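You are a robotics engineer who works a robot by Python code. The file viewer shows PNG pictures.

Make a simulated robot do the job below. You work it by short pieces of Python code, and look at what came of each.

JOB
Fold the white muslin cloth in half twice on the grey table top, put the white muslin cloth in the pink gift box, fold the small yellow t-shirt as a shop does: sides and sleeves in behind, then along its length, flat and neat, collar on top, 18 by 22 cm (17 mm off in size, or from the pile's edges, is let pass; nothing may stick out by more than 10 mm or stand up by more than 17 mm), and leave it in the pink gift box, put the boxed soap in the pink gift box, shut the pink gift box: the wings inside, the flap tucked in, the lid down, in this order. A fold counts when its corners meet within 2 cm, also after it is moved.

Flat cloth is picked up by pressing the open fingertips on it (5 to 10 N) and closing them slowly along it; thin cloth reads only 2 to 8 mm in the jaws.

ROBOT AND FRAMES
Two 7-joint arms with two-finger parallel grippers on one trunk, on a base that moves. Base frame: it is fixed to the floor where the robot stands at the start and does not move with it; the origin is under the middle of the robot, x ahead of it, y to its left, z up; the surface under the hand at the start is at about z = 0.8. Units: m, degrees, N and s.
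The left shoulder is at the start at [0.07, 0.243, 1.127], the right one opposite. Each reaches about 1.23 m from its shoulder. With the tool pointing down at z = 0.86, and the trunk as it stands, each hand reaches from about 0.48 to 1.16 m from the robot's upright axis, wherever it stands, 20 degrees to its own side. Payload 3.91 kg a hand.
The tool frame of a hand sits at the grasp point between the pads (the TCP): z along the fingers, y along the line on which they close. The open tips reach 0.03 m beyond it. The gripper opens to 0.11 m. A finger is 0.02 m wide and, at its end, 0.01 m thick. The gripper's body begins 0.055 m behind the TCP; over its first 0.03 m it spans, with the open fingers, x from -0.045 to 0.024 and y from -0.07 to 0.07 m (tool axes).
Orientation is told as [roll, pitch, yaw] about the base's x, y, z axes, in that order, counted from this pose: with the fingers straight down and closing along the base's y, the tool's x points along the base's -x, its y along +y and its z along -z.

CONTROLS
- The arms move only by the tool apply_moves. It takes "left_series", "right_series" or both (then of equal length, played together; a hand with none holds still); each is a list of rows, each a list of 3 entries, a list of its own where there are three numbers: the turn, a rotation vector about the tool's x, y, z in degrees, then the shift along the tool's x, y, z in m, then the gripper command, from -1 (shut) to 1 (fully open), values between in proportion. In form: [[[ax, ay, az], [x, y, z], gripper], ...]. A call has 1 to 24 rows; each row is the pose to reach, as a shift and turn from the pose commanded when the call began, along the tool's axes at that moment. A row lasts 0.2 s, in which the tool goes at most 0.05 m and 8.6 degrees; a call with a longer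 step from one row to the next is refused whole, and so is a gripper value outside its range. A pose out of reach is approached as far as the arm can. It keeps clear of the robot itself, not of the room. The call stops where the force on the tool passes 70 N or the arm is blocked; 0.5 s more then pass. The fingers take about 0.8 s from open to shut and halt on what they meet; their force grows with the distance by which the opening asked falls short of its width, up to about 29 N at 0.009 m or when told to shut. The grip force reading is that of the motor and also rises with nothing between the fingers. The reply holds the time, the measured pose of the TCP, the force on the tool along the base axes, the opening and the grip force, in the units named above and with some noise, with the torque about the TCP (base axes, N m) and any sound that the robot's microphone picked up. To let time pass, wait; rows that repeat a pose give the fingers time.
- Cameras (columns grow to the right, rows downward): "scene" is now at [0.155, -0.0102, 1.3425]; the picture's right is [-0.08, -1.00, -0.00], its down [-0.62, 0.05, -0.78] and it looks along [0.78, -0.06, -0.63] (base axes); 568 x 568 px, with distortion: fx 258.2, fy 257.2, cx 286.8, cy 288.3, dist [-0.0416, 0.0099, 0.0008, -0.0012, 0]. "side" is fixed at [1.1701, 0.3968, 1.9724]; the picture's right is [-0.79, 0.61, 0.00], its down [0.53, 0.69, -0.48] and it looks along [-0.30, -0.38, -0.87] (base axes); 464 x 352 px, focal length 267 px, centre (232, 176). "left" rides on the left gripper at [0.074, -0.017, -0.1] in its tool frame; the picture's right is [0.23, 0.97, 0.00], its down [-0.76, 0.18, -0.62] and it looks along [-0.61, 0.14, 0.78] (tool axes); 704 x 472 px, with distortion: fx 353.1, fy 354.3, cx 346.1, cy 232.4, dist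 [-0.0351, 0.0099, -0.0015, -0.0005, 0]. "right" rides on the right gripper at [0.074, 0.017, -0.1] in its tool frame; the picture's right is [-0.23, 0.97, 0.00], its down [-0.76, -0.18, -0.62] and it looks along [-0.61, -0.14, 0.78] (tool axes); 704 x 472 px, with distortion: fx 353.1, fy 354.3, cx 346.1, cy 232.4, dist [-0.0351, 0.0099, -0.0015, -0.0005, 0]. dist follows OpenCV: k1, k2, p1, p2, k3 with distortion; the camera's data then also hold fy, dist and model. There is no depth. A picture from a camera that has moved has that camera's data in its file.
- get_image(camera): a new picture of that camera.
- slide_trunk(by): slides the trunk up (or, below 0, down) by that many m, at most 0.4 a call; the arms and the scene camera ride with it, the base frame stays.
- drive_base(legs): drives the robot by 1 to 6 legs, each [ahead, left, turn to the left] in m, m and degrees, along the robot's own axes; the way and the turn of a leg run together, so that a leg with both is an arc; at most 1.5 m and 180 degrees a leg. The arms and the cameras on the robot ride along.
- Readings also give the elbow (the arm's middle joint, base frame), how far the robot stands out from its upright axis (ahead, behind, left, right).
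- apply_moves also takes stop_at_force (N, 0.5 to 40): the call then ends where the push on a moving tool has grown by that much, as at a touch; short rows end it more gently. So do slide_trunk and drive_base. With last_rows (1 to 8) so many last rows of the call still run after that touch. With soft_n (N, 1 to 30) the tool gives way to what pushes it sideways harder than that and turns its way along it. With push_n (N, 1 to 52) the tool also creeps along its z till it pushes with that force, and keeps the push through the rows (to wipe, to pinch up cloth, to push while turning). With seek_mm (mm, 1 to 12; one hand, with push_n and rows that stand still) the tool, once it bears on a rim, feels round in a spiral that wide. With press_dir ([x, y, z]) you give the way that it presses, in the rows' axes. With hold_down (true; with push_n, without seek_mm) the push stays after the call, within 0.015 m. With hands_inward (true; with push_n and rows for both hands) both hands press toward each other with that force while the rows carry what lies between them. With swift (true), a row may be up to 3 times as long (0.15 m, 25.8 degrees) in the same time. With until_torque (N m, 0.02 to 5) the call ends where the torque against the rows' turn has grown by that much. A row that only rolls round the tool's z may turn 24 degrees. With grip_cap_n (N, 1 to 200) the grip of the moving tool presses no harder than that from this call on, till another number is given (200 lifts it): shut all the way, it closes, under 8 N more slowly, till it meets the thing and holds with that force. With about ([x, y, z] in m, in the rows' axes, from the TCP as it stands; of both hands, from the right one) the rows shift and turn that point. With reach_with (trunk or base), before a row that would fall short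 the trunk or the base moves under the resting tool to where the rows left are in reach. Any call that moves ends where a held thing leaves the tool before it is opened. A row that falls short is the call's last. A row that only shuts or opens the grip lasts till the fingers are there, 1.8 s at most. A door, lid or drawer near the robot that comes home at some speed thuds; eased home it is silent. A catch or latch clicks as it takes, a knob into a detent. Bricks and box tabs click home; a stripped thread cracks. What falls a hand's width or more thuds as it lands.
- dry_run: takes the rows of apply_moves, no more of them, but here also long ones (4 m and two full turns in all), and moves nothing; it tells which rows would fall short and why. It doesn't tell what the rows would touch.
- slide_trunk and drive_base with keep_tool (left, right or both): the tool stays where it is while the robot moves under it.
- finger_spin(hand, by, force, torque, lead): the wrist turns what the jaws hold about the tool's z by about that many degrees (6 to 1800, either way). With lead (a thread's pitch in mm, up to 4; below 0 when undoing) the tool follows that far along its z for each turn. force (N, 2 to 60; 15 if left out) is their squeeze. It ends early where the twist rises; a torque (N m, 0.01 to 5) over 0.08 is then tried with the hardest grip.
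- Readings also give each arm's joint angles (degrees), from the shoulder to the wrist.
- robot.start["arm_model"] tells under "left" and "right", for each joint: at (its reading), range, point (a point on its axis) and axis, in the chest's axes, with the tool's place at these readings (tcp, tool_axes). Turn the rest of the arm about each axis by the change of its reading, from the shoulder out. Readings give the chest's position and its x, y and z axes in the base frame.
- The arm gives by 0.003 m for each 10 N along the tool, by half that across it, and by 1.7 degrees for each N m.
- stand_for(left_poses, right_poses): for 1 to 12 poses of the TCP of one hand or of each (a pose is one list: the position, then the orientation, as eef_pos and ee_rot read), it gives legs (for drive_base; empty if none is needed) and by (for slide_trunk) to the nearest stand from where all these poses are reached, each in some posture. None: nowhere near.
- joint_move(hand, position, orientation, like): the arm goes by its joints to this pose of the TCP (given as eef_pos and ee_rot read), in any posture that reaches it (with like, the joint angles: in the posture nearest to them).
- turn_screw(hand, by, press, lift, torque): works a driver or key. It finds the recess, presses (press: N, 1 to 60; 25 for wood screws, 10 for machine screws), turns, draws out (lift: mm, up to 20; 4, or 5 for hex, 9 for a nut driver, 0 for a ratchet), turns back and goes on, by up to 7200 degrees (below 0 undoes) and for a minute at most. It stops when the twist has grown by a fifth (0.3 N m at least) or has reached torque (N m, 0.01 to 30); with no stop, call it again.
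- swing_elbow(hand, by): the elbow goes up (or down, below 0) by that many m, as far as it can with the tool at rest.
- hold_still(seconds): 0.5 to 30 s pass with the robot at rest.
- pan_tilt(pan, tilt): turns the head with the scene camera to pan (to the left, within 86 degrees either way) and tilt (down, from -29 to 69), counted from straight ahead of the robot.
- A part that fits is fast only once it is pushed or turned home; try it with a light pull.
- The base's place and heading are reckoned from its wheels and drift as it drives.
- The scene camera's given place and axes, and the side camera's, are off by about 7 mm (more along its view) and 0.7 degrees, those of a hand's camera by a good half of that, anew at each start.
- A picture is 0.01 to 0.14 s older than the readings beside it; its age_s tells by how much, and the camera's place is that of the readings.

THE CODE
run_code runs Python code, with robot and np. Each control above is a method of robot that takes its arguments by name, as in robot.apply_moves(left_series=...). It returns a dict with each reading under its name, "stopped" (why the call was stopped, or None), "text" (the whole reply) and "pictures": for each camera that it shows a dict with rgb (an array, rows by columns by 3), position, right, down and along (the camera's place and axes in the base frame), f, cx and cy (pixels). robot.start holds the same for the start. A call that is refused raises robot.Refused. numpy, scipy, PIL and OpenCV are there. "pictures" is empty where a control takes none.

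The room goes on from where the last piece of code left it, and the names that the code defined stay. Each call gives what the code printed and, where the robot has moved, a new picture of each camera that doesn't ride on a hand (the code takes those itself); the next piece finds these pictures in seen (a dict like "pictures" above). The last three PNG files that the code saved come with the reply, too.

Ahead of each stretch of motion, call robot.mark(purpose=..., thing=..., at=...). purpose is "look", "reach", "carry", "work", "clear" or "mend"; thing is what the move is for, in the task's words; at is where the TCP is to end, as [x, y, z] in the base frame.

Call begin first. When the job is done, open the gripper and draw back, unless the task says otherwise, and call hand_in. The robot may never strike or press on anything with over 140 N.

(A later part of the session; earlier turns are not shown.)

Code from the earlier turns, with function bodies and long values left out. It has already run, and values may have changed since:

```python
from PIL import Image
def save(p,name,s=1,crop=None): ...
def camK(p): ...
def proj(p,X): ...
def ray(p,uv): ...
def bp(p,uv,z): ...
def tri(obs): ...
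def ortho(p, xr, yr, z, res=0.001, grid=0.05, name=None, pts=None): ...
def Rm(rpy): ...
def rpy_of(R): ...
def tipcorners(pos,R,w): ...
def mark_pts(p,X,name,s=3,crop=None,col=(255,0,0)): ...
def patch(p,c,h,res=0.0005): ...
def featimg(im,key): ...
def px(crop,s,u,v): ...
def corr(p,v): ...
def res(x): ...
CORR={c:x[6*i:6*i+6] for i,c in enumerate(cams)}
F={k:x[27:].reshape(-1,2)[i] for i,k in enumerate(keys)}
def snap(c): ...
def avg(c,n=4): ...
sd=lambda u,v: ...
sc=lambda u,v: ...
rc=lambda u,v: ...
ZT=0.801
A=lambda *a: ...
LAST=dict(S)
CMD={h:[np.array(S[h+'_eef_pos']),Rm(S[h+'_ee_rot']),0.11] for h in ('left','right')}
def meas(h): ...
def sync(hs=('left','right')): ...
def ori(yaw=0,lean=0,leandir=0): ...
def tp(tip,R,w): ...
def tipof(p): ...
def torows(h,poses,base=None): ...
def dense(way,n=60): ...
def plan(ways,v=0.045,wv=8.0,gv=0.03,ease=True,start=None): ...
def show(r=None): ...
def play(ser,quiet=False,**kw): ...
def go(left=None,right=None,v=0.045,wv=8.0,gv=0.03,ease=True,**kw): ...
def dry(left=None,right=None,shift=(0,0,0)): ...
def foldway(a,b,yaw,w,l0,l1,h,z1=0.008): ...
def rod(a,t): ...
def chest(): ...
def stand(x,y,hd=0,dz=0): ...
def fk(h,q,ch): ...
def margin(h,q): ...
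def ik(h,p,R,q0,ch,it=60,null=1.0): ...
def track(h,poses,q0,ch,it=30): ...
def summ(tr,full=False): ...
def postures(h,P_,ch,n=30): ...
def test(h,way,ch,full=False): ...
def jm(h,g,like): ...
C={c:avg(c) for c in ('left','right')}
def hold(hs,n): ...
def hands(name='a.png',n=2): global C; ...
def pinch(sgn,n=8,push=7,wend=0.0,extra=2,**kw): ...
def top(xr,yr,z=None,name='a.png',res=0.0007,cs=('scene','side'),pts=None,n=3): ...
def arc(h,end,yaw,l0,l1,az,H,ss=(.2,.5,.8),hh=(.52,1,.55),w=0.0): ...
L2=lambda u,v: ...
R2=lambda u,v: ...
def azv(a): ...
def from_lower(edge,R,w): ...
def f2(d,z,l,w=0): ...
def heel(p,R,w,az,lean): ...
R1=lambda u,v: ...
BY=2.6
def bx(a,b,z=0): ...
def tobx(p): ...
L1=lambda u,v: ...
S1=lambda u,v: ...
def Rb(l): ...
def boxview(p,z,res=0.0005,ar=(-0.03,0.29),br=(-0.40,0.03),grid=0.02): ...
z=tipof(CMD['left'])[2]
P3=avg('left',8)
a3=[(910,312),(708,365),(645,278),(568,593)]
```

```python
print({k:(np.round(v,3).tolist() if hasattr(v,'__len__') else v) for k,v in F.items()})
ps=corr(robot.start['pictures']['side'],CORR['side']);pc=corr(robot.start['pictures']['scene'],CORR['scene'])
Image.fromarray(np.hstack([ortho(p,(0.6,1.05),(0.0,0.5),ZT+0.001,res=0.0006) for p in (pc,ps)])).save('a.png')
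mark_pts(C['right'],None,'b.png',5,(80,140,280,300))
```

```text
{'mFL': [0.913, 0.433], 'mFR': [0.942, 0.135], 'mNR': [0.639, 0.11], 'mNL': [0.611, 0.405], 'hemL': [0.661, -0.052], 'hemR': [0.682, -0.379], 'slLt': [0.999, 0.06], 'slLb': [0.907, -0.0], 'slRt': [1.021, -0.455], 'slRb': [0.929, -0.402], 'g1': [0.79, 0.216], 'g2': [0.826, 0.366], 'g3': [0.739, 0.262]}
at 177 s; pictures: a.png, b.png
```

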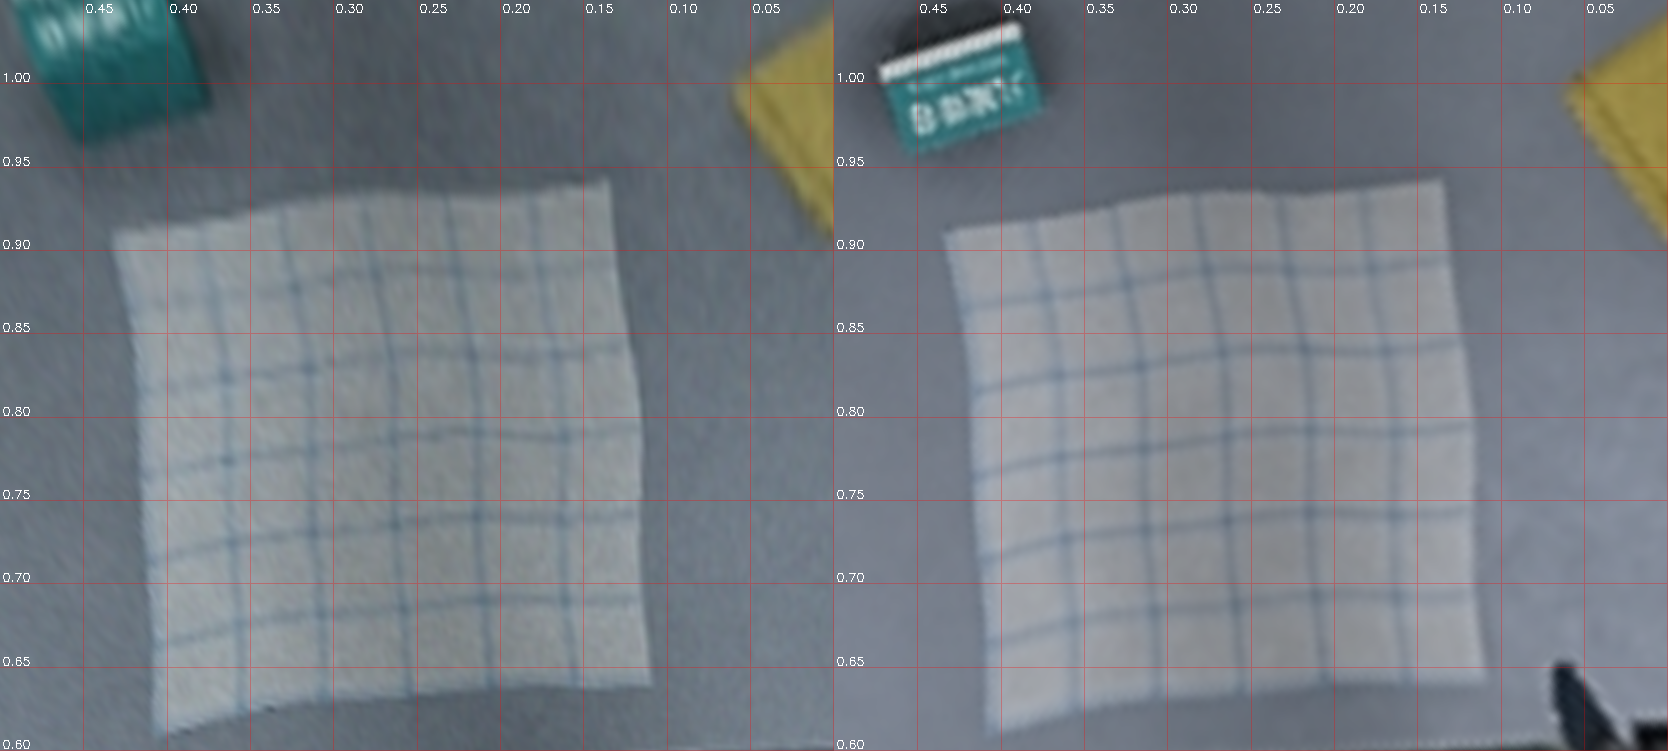

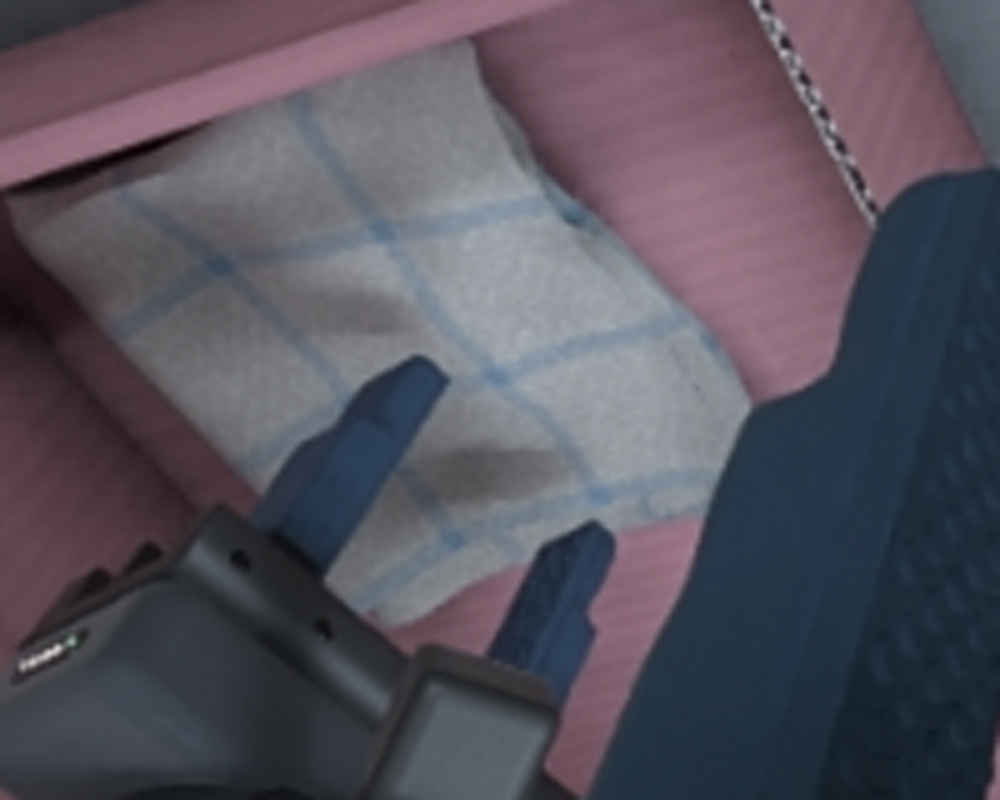

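```python
def st2bx(s,t,z): return bx(-0.7071*s+0.7071*t,0.7071*s+0.7071*t,z)
Rc=ori(45+BY,3,135+BY)
g=tp(st2bx(-0.213,-0.084,0.83),Rc,0.025)
print(summ(track('left',[g],LAST['left_joint angles'],chest()),True))
robot.mark(purpose='mend',thing='white muslin cloth',at=[float(v) for v in g[0]])
go(left=[g],v=0.02,wv=7)
P4=avg('left',8)
mark_pts(P4,None,'a.png',6,(250,50,450,230))
Image.fromarray(boxview(P4,0.808,res=0.0002,ar=(0.05,0.17),br=(-0.29,-0.17),grid=0.01)).save('b.png')
```

```text
maxerr 0.000 minmargin 26
   [ 72.   3. -91.  81.  70. -82. 127.] e0.000 m26 elb [ 0.66 -0.31  1.11]
t 179.2 stopped None
left tip [ 0.7923 -0.7938  0.8292] rot [-2.9, -0.3, 47.5] err [-0.4  0.7 -0.8] F [0.6, 0.2, 0.1] w 0.0238 gf 0.2 q [73.0, 3.8, -92.6, 82.3, 71.2, -81.7, 128.6]
right tip [ 0.5883 -0.9784  1.0593] rot [0.3, -0.1, 89.0] err [ 0.  -0.4 -0.2] F [-0.1, -0.2, 0.2] w 0.0452 gf 0.0 q [120.0, 84.0, -120.4, 132.4, 91.6, -87.7, -42.5]
left joints allow a turn about the tool's z of: [300.0, -70.0]
at 179 s; pictures: scene, side, a.png, b.png
```

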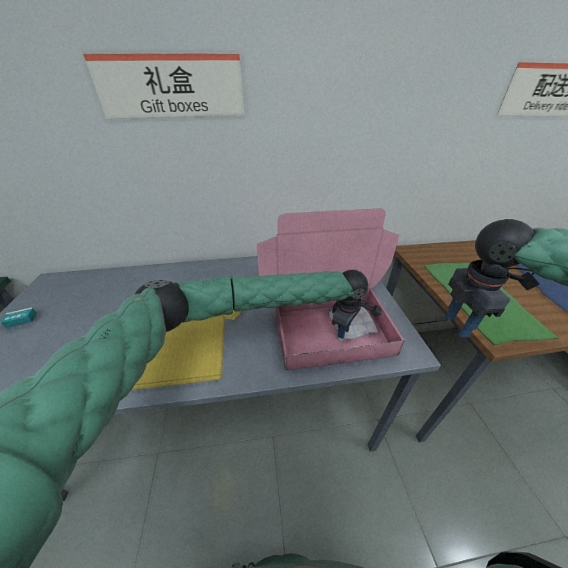

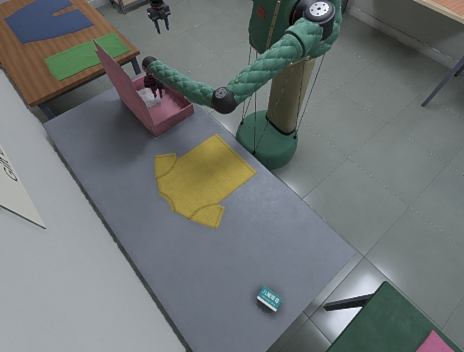

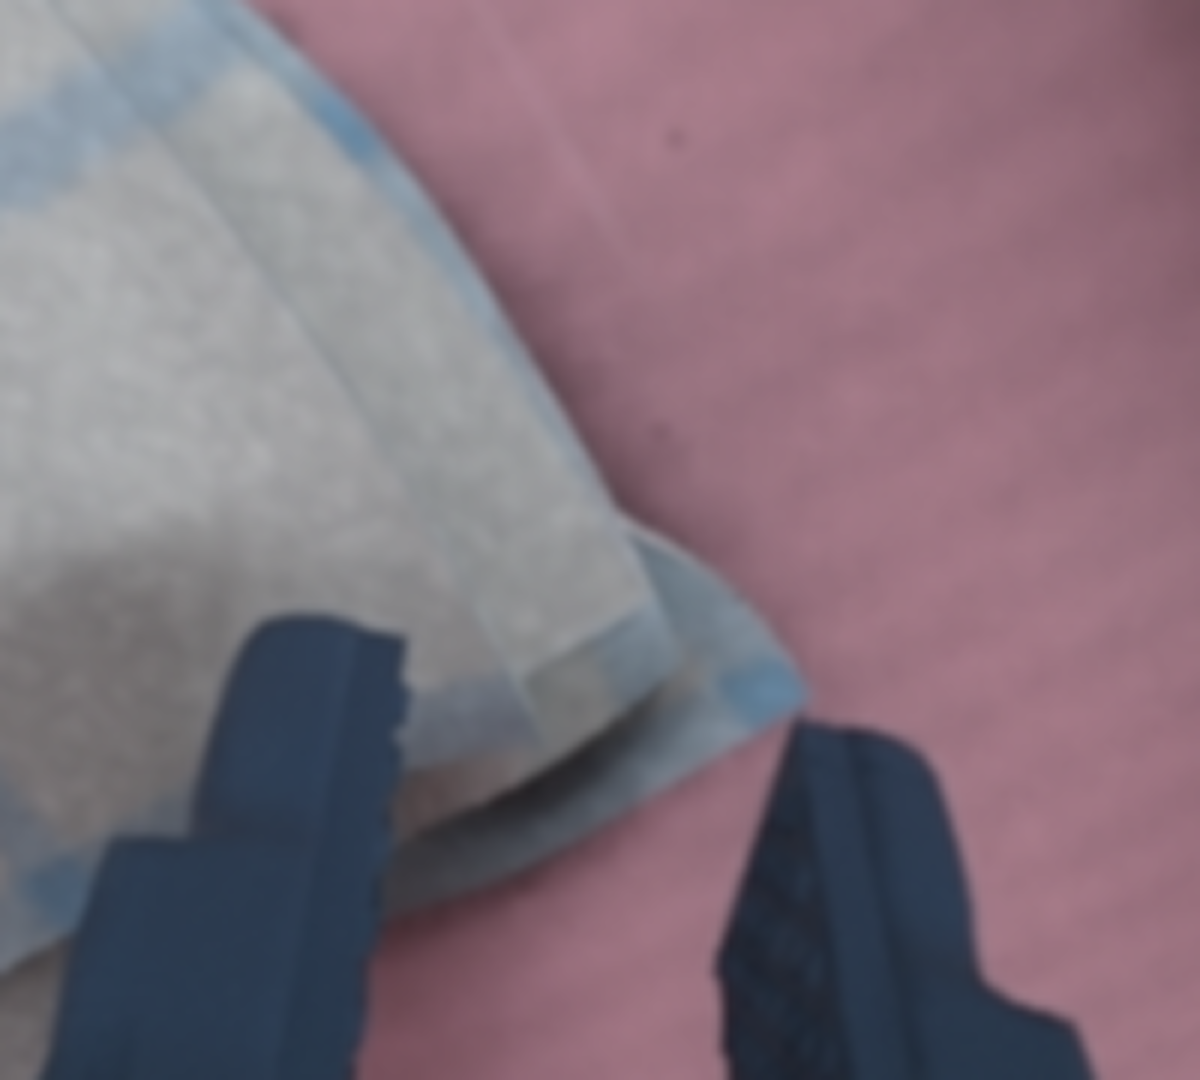

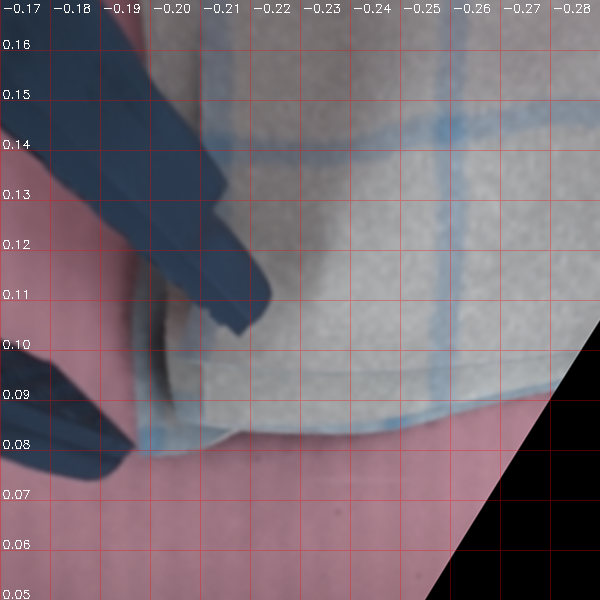

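```python
a4=[(808,695),(690,662),(655,600),(540,742)]
def gaps(X):
    X=np.array(X);print('3d',(np.linalg.norm(X[:,None]-X[None],axis=2)*1000).round(1)[np.triu_indices(4,1)],'xy',(np.linalg.norm((X[:,None]-X[None])[...,:2],axis=2)*1000).round(1)[np.triu_indices(4,1)])
X=[]
for u,v in zip(a3,a4):
    x,e=tri([(P3,px((410,50),9,*u)),(P4,px((250,50),6,*v))]);X.append(x);q=tobx(x);print(q.round(4),e,'s,t',round((q[1]-q[0])*.7071,4),round((q[1]+q[0])*.7071,4))
gaps(X)
```

```text
[ 0.0785 -0.1998  0.8112] [0.0, 0.0] s,t -0.1967 -0.0858
[ 0.0844 -0.207   0.8118] [0.0002, 0.0002] s,t -0.206 -0.0867
[ 0.0816 -0.2161  0.8212] [0.0003, 0.0003] s,t -0.2106 -0.0951
[ 0.0943 -0.2106  0.8206] [0.0001, 0.0001] s,t -0.2157 -0.0822
3d [ 9.3 19.4 21.4 13.4 13.8 13.8] xy [ 9.3 16.7 19.2  9.6 10.6 13.8]
at 179 s; pictures: none, as the robot has not moved
```

```python
go(left=[tp(st2bx(-0.2130,-0.085,0.8075),Rc,0.025)],v=0.012,quiet=True)
r=play(hold(['left'],4),push_n=4);sync(['left'])
Pa=avg('left',4)
p,R,w=CMD['left'];d=azv(135+BY)
ser=[(p+d*(w-wi)/2,R,wi) for wi in (0.0215,0.018,0.0145,0.0145,0.0145)]
r=play({'left':ser},push_n=4);sync(['left'])
Pb=avg('left',4)
Image.fromarray(np.hstack([mark_pts(q,None,None,5,(250,70,430,230)) for q in (Pa,Pb)])).save('a.png')
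Image.fromarray(np.hstack([Pa['rgb'],Pb['rgb']])).save('b.png')
```

```text
t 181.0 stopped None
left tip [ 0.792  -0.7946  0.8055] rot [-3.0, -0.2, 47.4] err [-0.   0.7 -2. ] F [-0.3, 0.4, 4.3] w 0.0238 gf 0.0 q [72.0, 3.4, -93.9, 80.9, 70.5, -80.0, 128.1]
right tip [ 0.5882 -0.9781  1.0595] rot [0.3, -0.1, 89.0] err [-0.1 -0.1  0. ] F [0.0, -0.2, 0.0] w 0.0452 gf 0.1 q [120.0, 84.0, -120.4, 132.4, 91.6, -87.7, -42.5]
left joints allow a turn about the tool's z of: [300.0, -70.0]
t 182.2 stopped None
left tip [ 0.7885 -0.7915  0.8057] rot [-3.2, -0.2, 47.5] err [ 0.3 -0.3  0.2] F [1.9, -0.9, 4.1] w 0.0146 gf 0.3 q [71.9, 4.0, -93.8, 82.0, 70.1, -79.9, 128.7]
right tip [ 0.5883 -0.9782  1.0595] rot [0.3, -0.1, 89.0] err [ 0.  -0.2  0. ] F [0.0, -0.1, -0.1] w 0.0452 gf 0.0 q [120.0, 84.0, -120.4, 132.4, 91.6, -87.7, -42.5]
left joints allow a turn about the tool's z of: [300.0, -70.0]
at 182 s; pictures: scene, side, a.png, b.png
```

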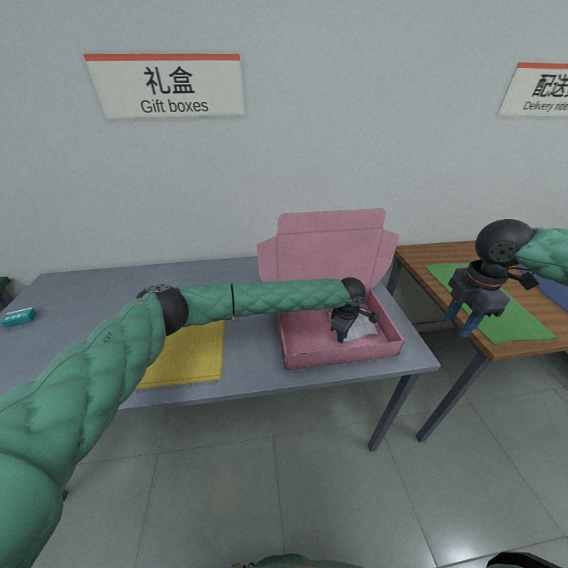

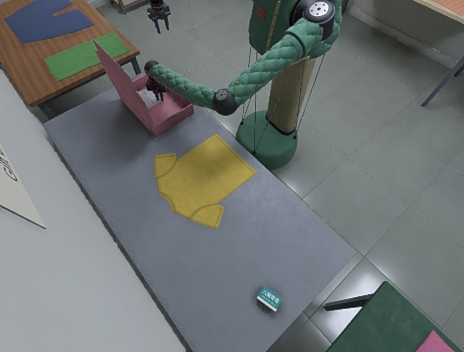

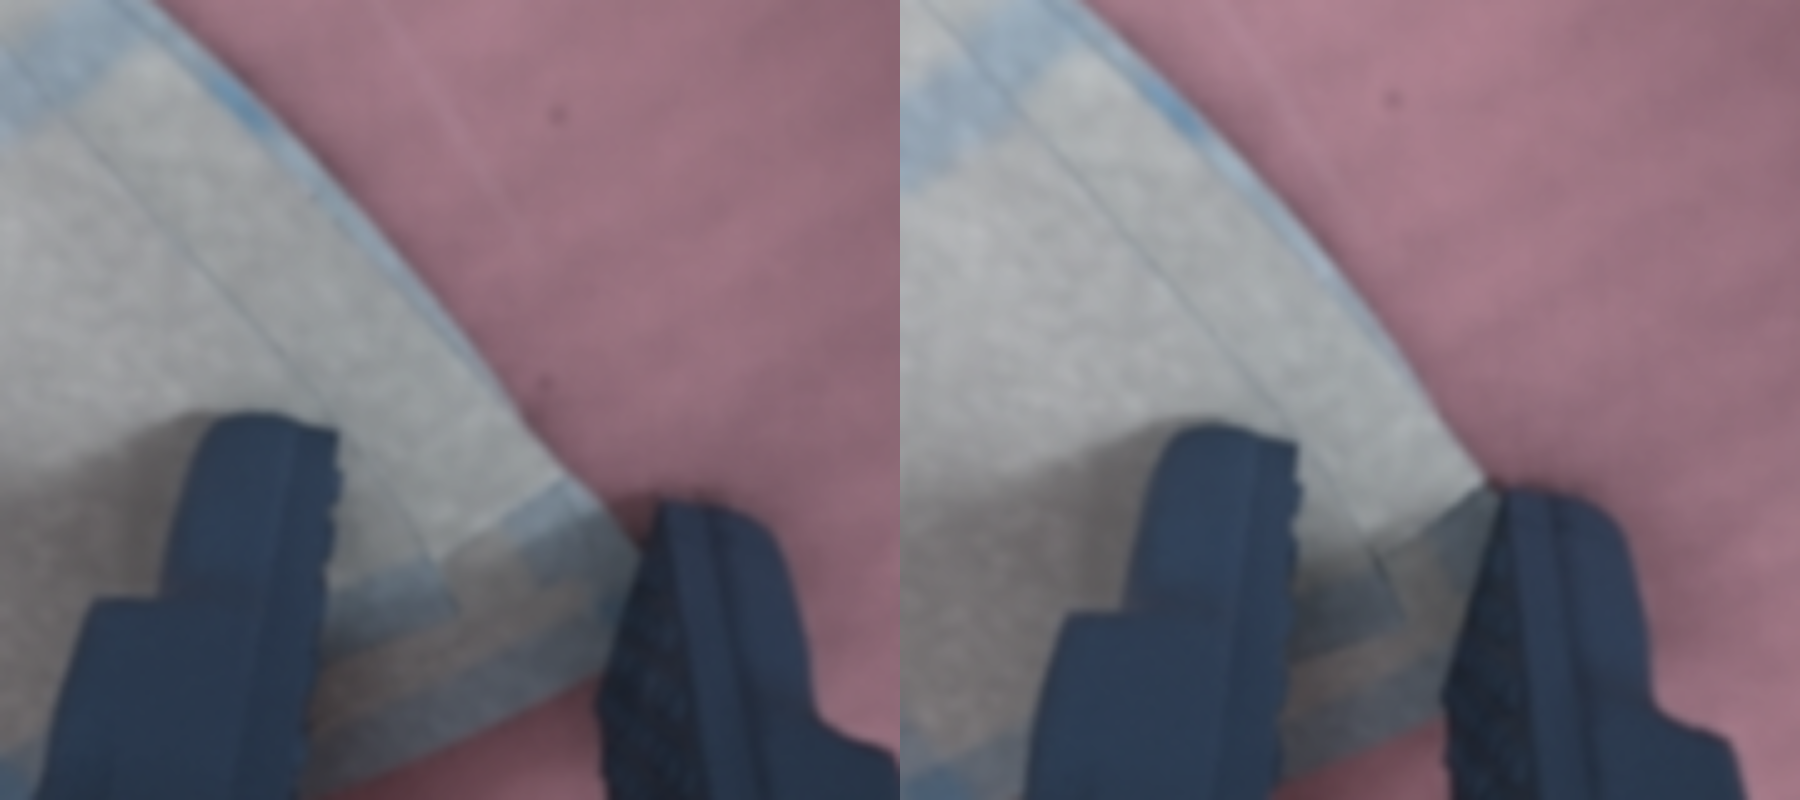

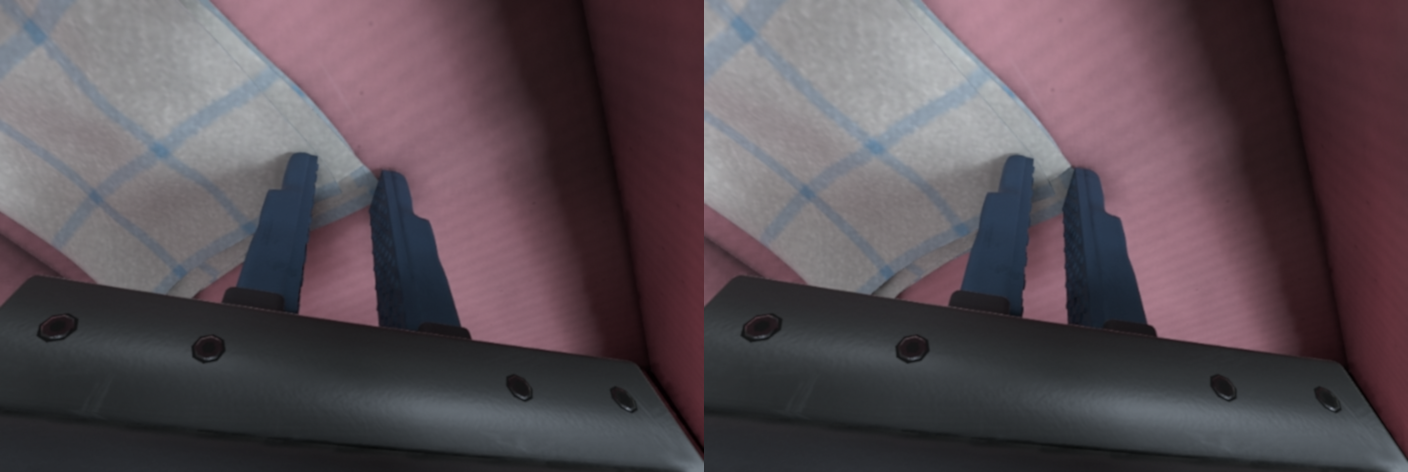

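```python
p,R,w=CMD['left'];d=azv(135+BY)
inner=tipof(CMD['left'])-R[:,1]*w/2
print(tobx(inner))
ser=[]
for wi,l in ((0.011,4.5),(0.007,6),(0.003,7),(0.0,7),(0,7),(0,7)):
    Ri=ori(45+BY,l,135+BY);ser.append(tp(inner+Ri[:,1]*max(wi,0.002)/2,Ri,wi))
r=play({'left':ser},push_n=3.5);sync(['left'])
Pa=avg('left',3)
t=tipof(CMD['left'])
go(left=[tp(t+A(0,0,0.022)-d*0.003,ori(45+BY,14,105),0.0)],v=0.012)
Pb=avg('left',4);C['right']=avg('right',3)
Image.fromarray(np.hstack([mark_pts(q,None,None,4,(220,60,450,260)) for q in (Pa,Pb)])).save('a.png')
Image.fromarray(np.hstack([Pb['rgb'],C['right']['rgb']])).save('b.png')
```

```text
[ 0.09233063 -0.2117521   0.80615166]
t 188.4 stopped None
left tip [ 0.7922 -0.7957  0.806 ] rot [-6.7, -0.1, 47.9] err [-0.8 -0.2 -0. ] F [0.1, -0.2, 5.6] w 0.0016 gf 6.7 q [71.5, 4.6, -93.5, 83.2, 67.2, -77.6, 130.1]
right tip [ 0.5882 -0.9781  1.0596] rot [0.3, -0.1, 89.0] err [-0.1 -0.1  0.1] F [-0.1, 0.0, 0.0] w 0.0452 gf 0.1 q [120.0, 84.0, -120.4, 132.4, 91.6, -87.7, -42.5]
left joints allow a turn about the tool's z of: [300.0, -70.0]
t 189.3 stopped None
left tip [ 0.7945 -0.7976  0.827 ] rot [-12.0, 7.5, 46.8] err [ 0.   0.2 -1. ] F [1.1, 0.0, -0.2] w 0.0016 gf 6.6 q [69.8, 8.1, -89.5, 86.4, 68.4, -72.0, 127.8]
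right tip [ 0.588  -0.9781  1.0598] rot [0.3, -0.1, 89.0] err [-0.3 -0.1  0.3] F [-0.2, 0.1, -0.2] w 0.0452 gf 0.1 q [120.1, 84.1, -120.4, 132.4, 91.6, -87.7, -42.6]
left joints allow a turn about the tool's z of: [300.0, -70.0]
at 189 s; pictures: scene, side, a.png, b.png
```

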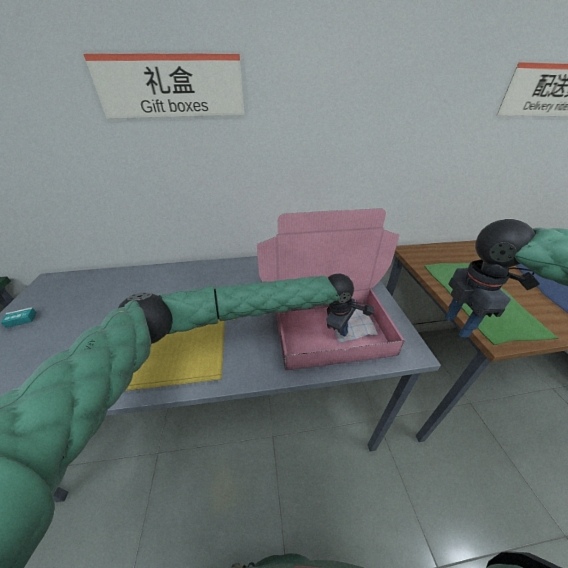

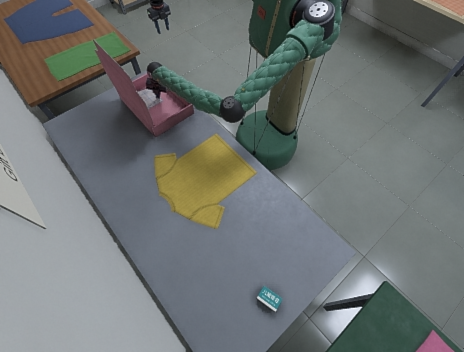

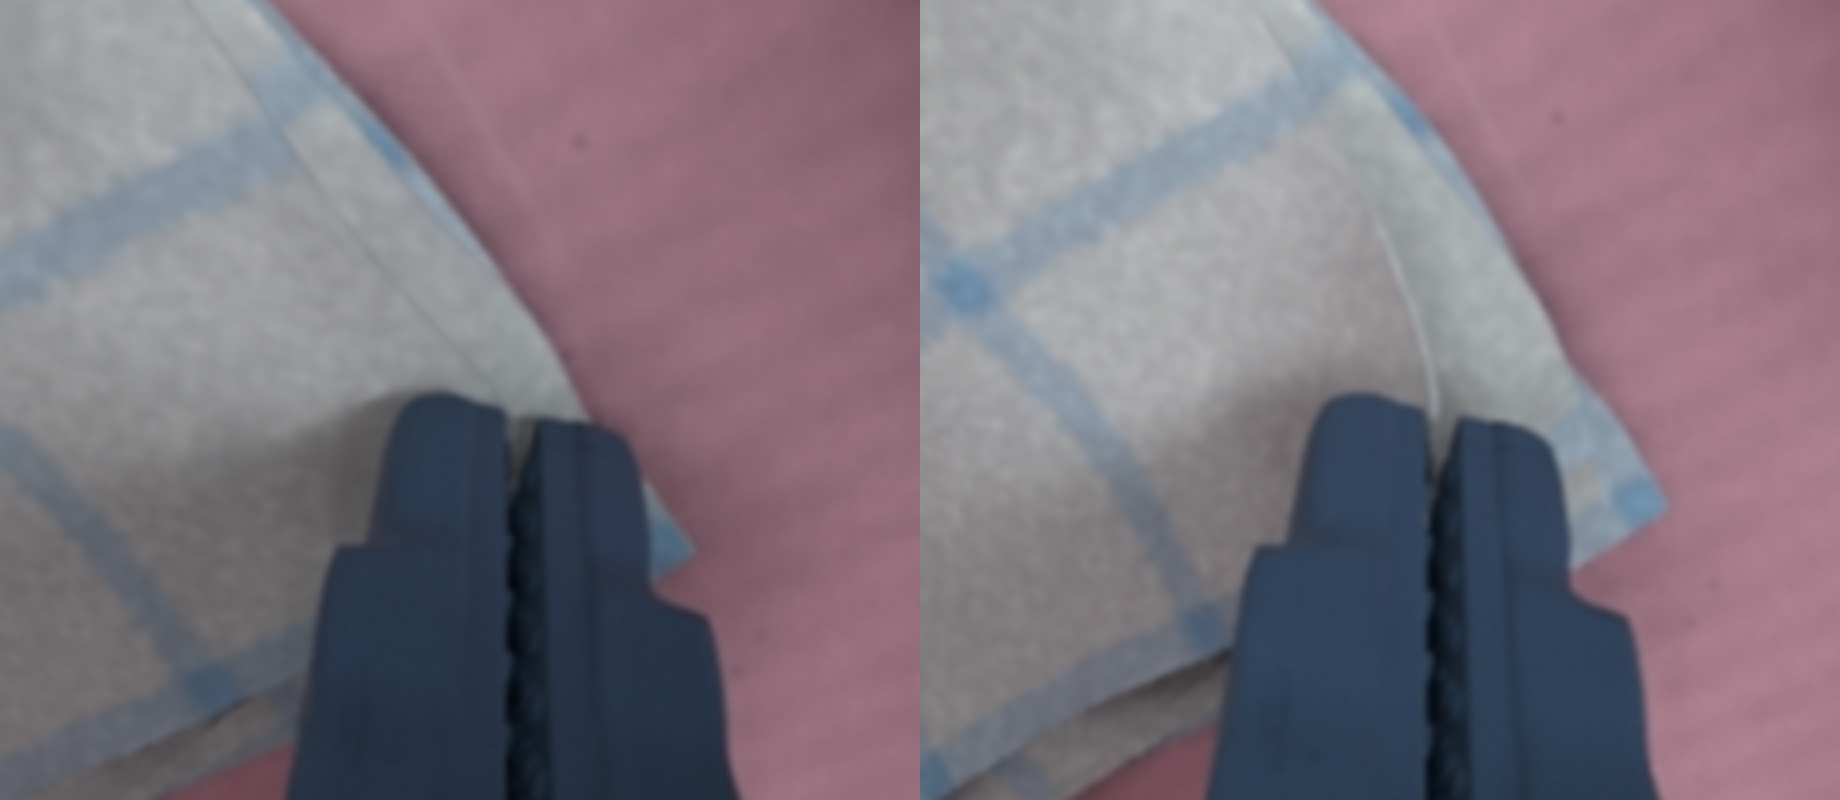

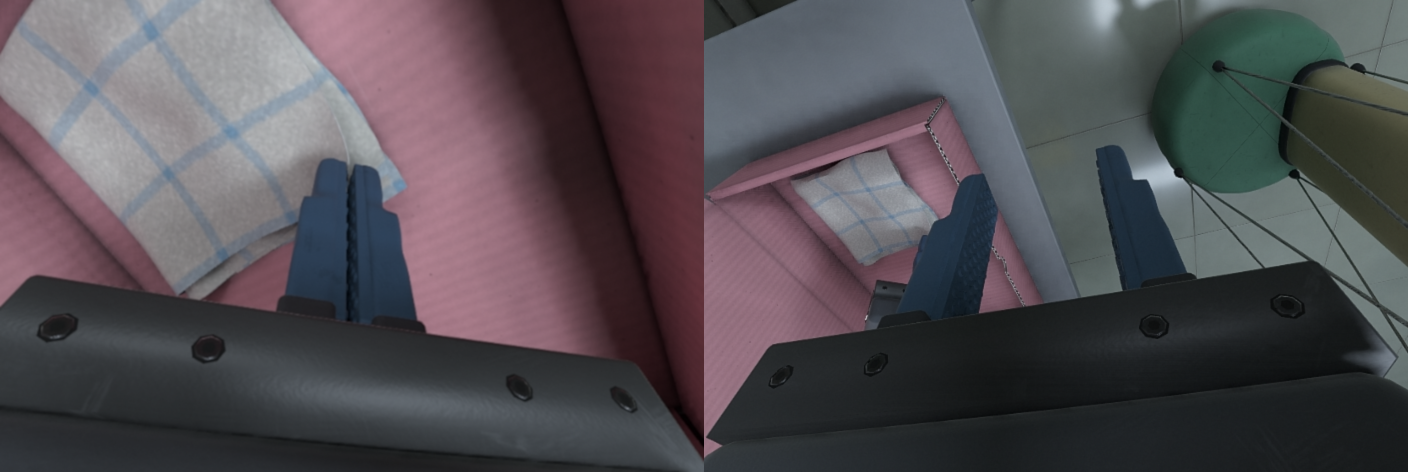

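```python
print(tobx(tipof(meas('left')+(0,))))
go(left=[tp(bx(0.079,-0.205,0.826),ori(45+BY,14,105),0.0)],v=0.006)
Pc=avg('left',4);Rr=avg('right',3)
kw=dict(res=0.0003,ar=(0.04,0.26),br=(-0.36,-0.16),grid=0.01)
Image.fromarray(np.hstack([boxview(q,0.805,**kw) for q in (Pb,Pc)])).save('a.png')
Image.fromarray(np.hstack([boxview(q,0.81,**kw) for q in (C['right'],Rr)])).save('b.png')
```

```text
[ 0.09295834 -0.212998    0.82700662]
t 190.4 stopped None
left tip [ 0.781  -0.7893  0.8244] rot [-12.0, 7.5, 46.8] err [ 0.8  1.  -1.6] F [0.3, -0.4, 0.0] w 0.0016 gf 6.3 q [69.3, 9.3, -89.7, 88.9, 67.5, -72.2, 129.2]
right tip [ 0.5883 -0.9781  1.0596] rot [0.3, -0.1, 89.0] err [ 0.  -0.1  0.1] F [-0.3, 0.1, 0.0] w 0.0452 gf 0.1 q [120.0, 84.0, -120.4, 132.4, 91.6, -87.7, -42.6]
left joints allow a turn about the tool's z of: [300.0, -70.0]
at 190 s; pictures: scene, side, a.png, b.png
```

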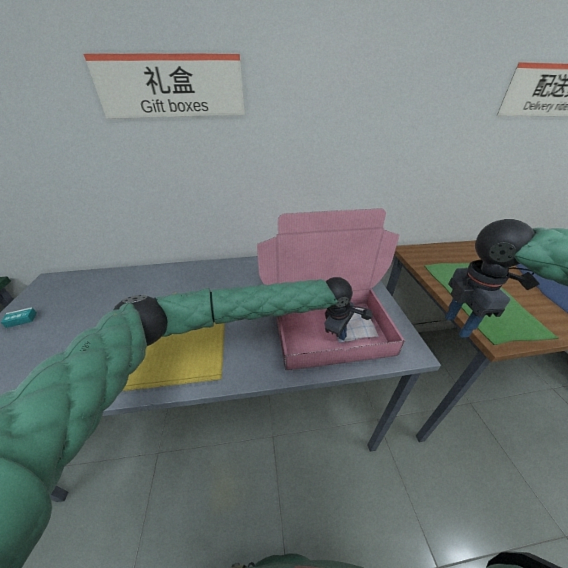

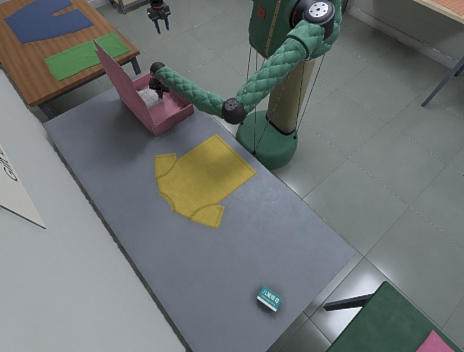

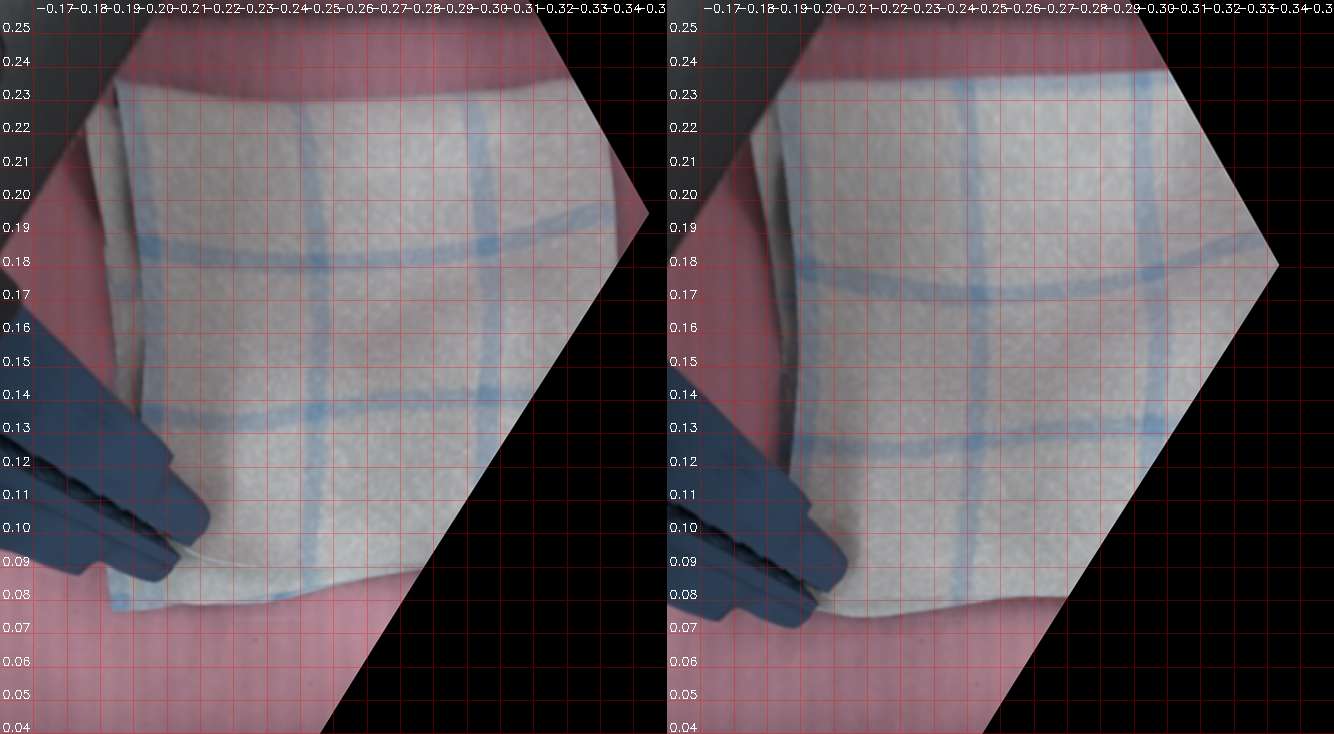

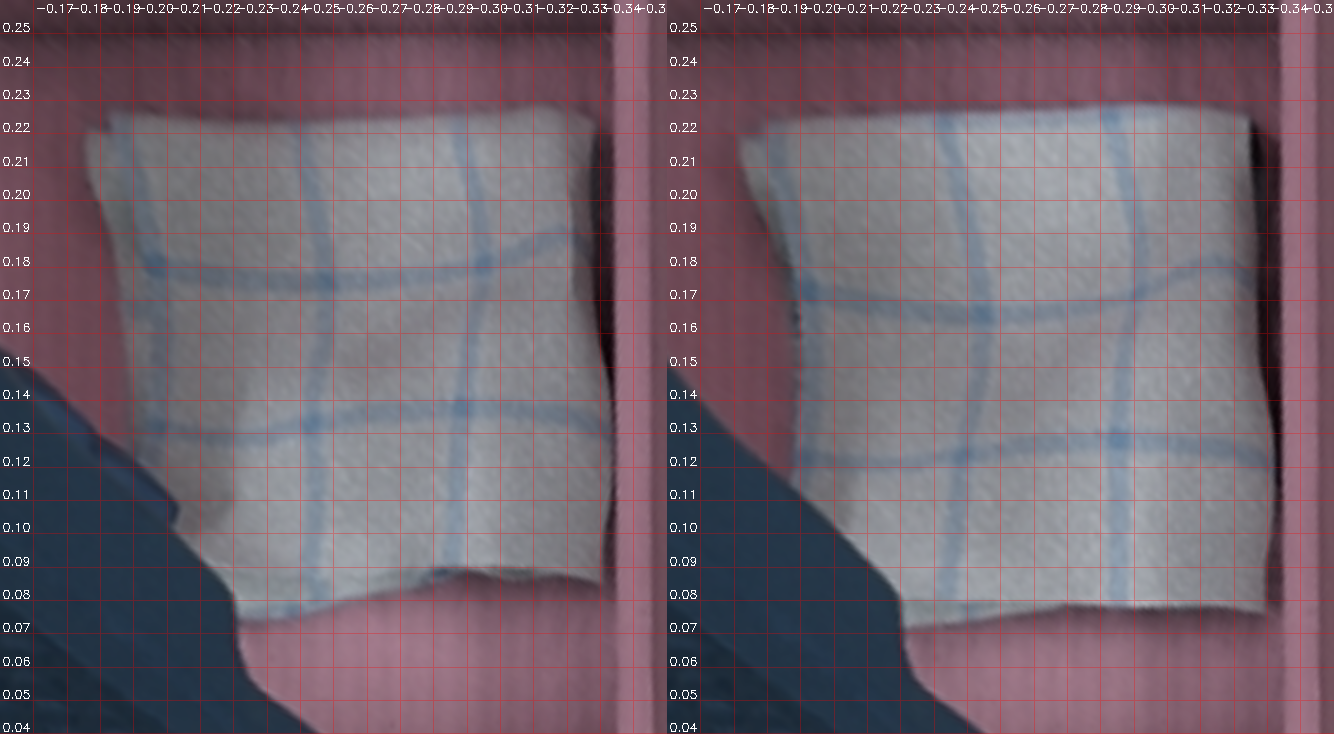

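```python
go(left=[tp(bx(0.081,-0.195,0.828),ori(45+BY,14,105),0.0)],v=0.005)
Pd=avg('left',4);Rr2=avg('right',3)
Image.fromarray(np.hstack([boxview(q,0.805,**kw) for q in (Pc,Pd)])).save('a.png')
Image.fromarray(np.hstack([boxview(q,0.81,**kw) for q in (Rr,Rr2)])).save('b.png')
mark_pts(Pd,None,'c.png',4,(200,40,480,320))
```

```text
t 191.3 stopped None
left tip [ 0.7816 -0.7798  0.8266] rot [-12.0, 7.5, 46.8] err [-0.2  0.4 -1.4] F [0.3, -0.7, 0.0] w 0.0016 gf 6.6 q [69.8, 10.3, -90.1, 89.8, 68.0, -71.9, 129.2]
right tip [ 0.5883 -0.978   1.0595] rot [0.3, -0.1, 89.0] err [0. 0. 0.] F [-0.3, 0.2, 0.0] w 0.0452 gf 0.1 q [120.0, 84.0, -120.4, 132.4, 91.6, -87.7, -42.6]
left joints allow a turn about the tool's z of: [300.0, -70.0]
at 191 s; pictures: scene, side, a.png, b.png, c.png
```

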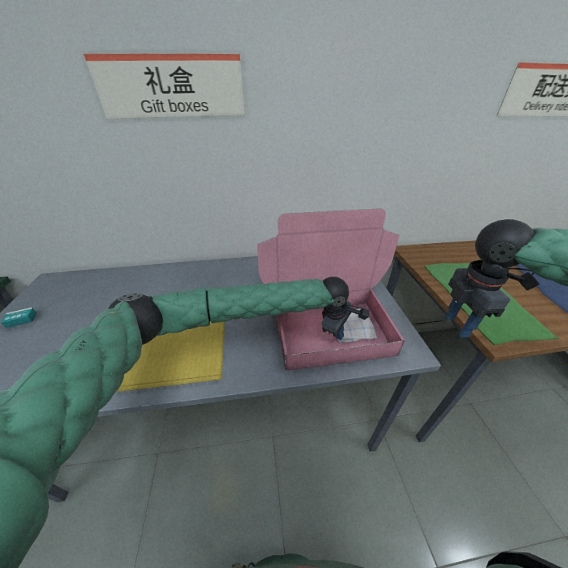

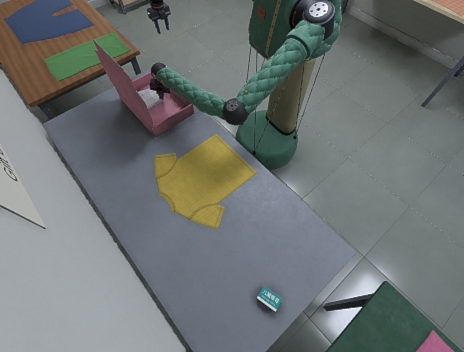

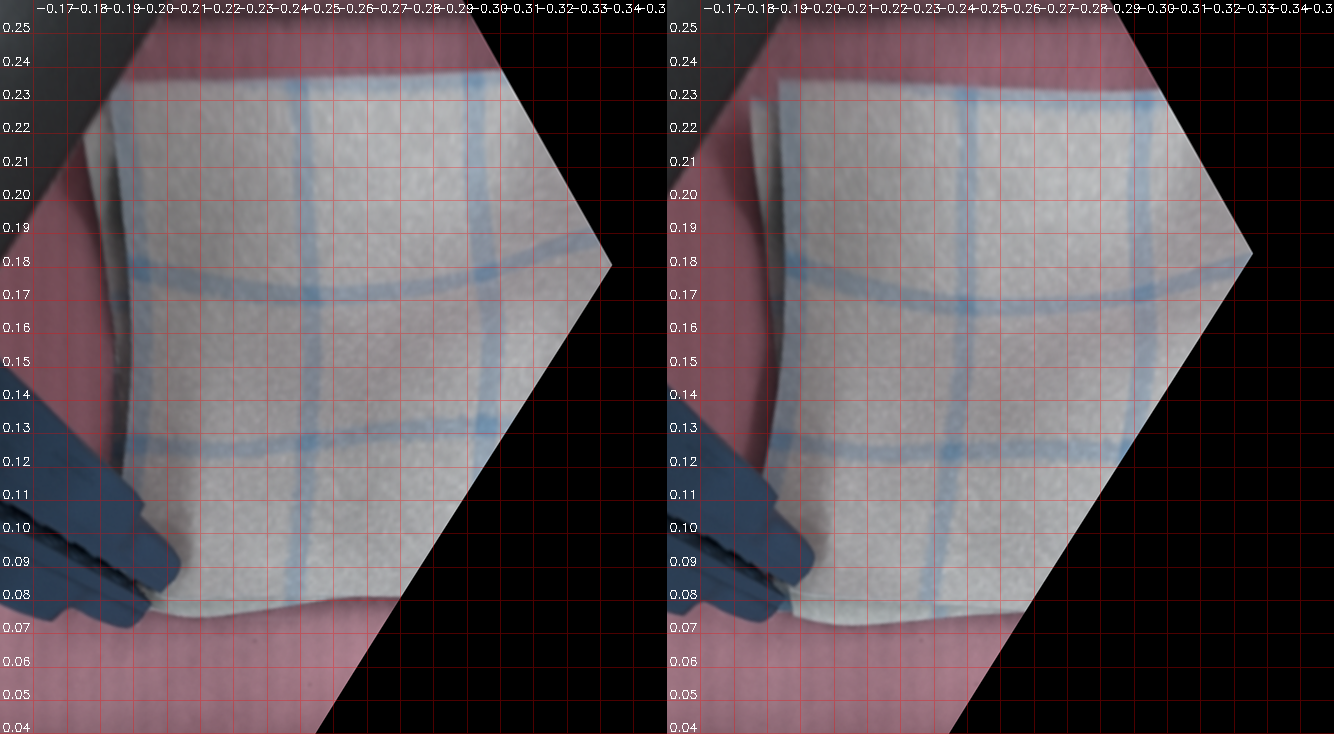

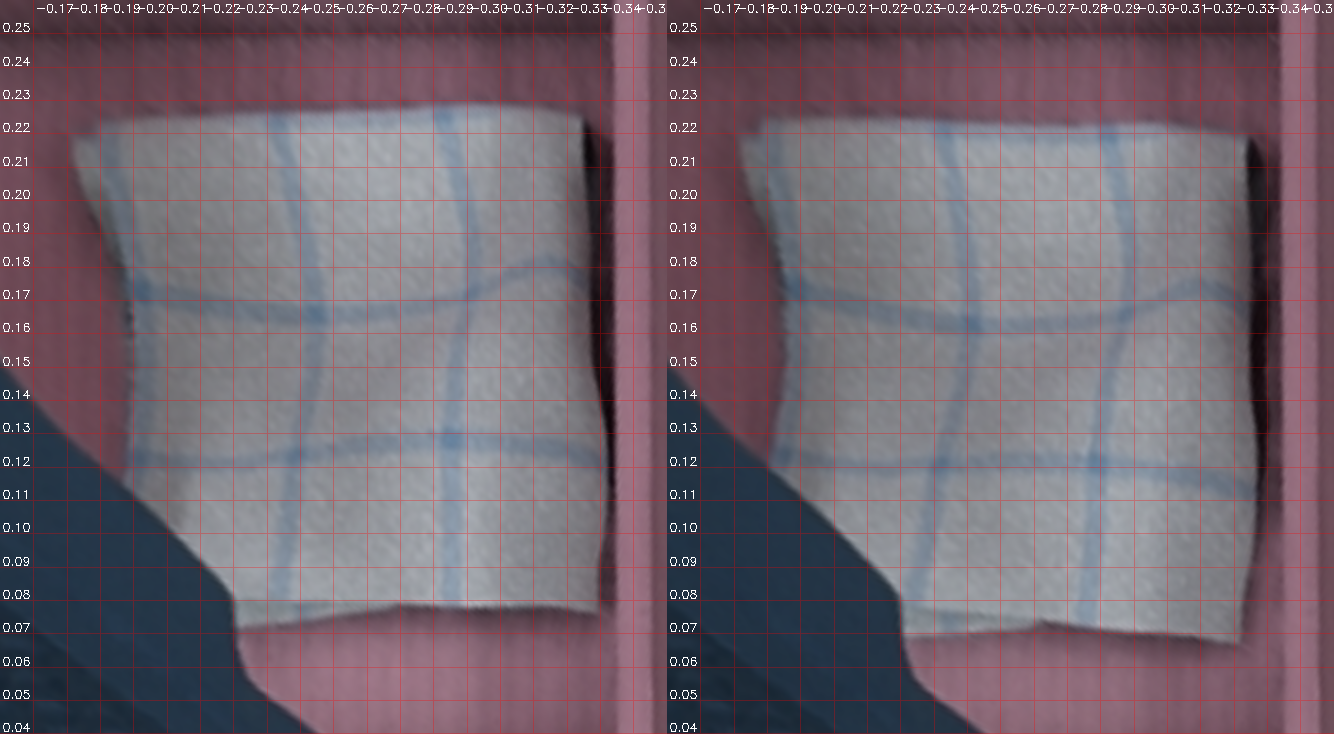

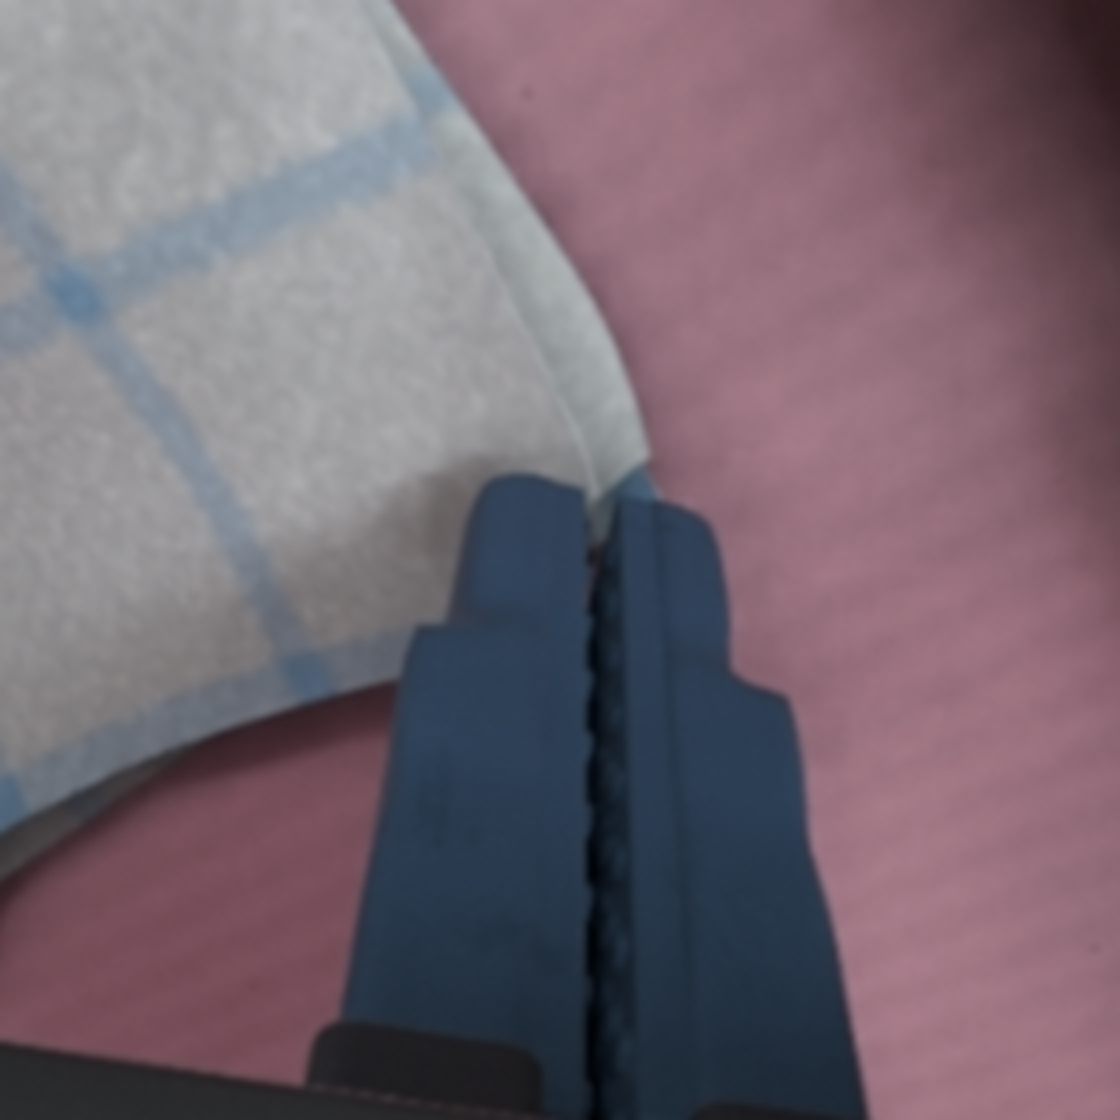

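```python
R1=ori(45+BY,24,112)
e=bx(0.083,-0.1965,0.8105)
go(left=[tp(e,R1,0.0)],v=0.008,quiet=True)
# outer finger opens, inner stays
go(left=[tp(e+R1[:,1]*0.011+A(0,0,0.006),R1,0.022)],gv=0.008,ease=False,quiet=True)
print(R1[:,1])
Pe=avg('left',3)
d=azv(135+BY)
go(left=[tp(e+R1[:,1]*0.011+A(0,0,0.006)+d*0.012,R1,0.022),tp(bx(0.10,-0.205,0.845),ori(30,10,112),0.045)],v=0.012)
Pf=avg('left',6)
Image.fromarray(np.hstack([mark_pts(q,None,None,3,(200,20,500,280)) for q in (Pe,Pf)])).save('a.png')
Image.fromarray(np.hstack([boxview(Pf,0.806,**kw),boxview(avg('right',3),0.81,**kw)])).save('b.png')
```

```text
[-0.70924819  0.60201216 -0.36680833]
t 195.2 stopped None
left tip [ 0.802  -0.7888  0.8442] rot [-9.9, 1.6, 29.8] err [ 1.   0.5 -0.8] F [0.5, 0.4, -0.6] w 0.044 gf 0.1 q [73.8, 7.4, -92.2, 85.7, 71.9, -74.4, 110.8]
right tip [ 0.5883 -0.9782  1.0596] rot [0.3, 0.0, 89.0] err [ 0.  -0.1  0.1] F [-0.1, 0.2, 0.0] w 0.0452 gf 0.1 q [120.1, 84.0, -120.3, 132.5, 91.7, -87.8, -42.5]
left joints allow a turn about the tool's z of: [280.0, -90.0]
at 195 s; pictures: scene, side, a.png, b.png
```

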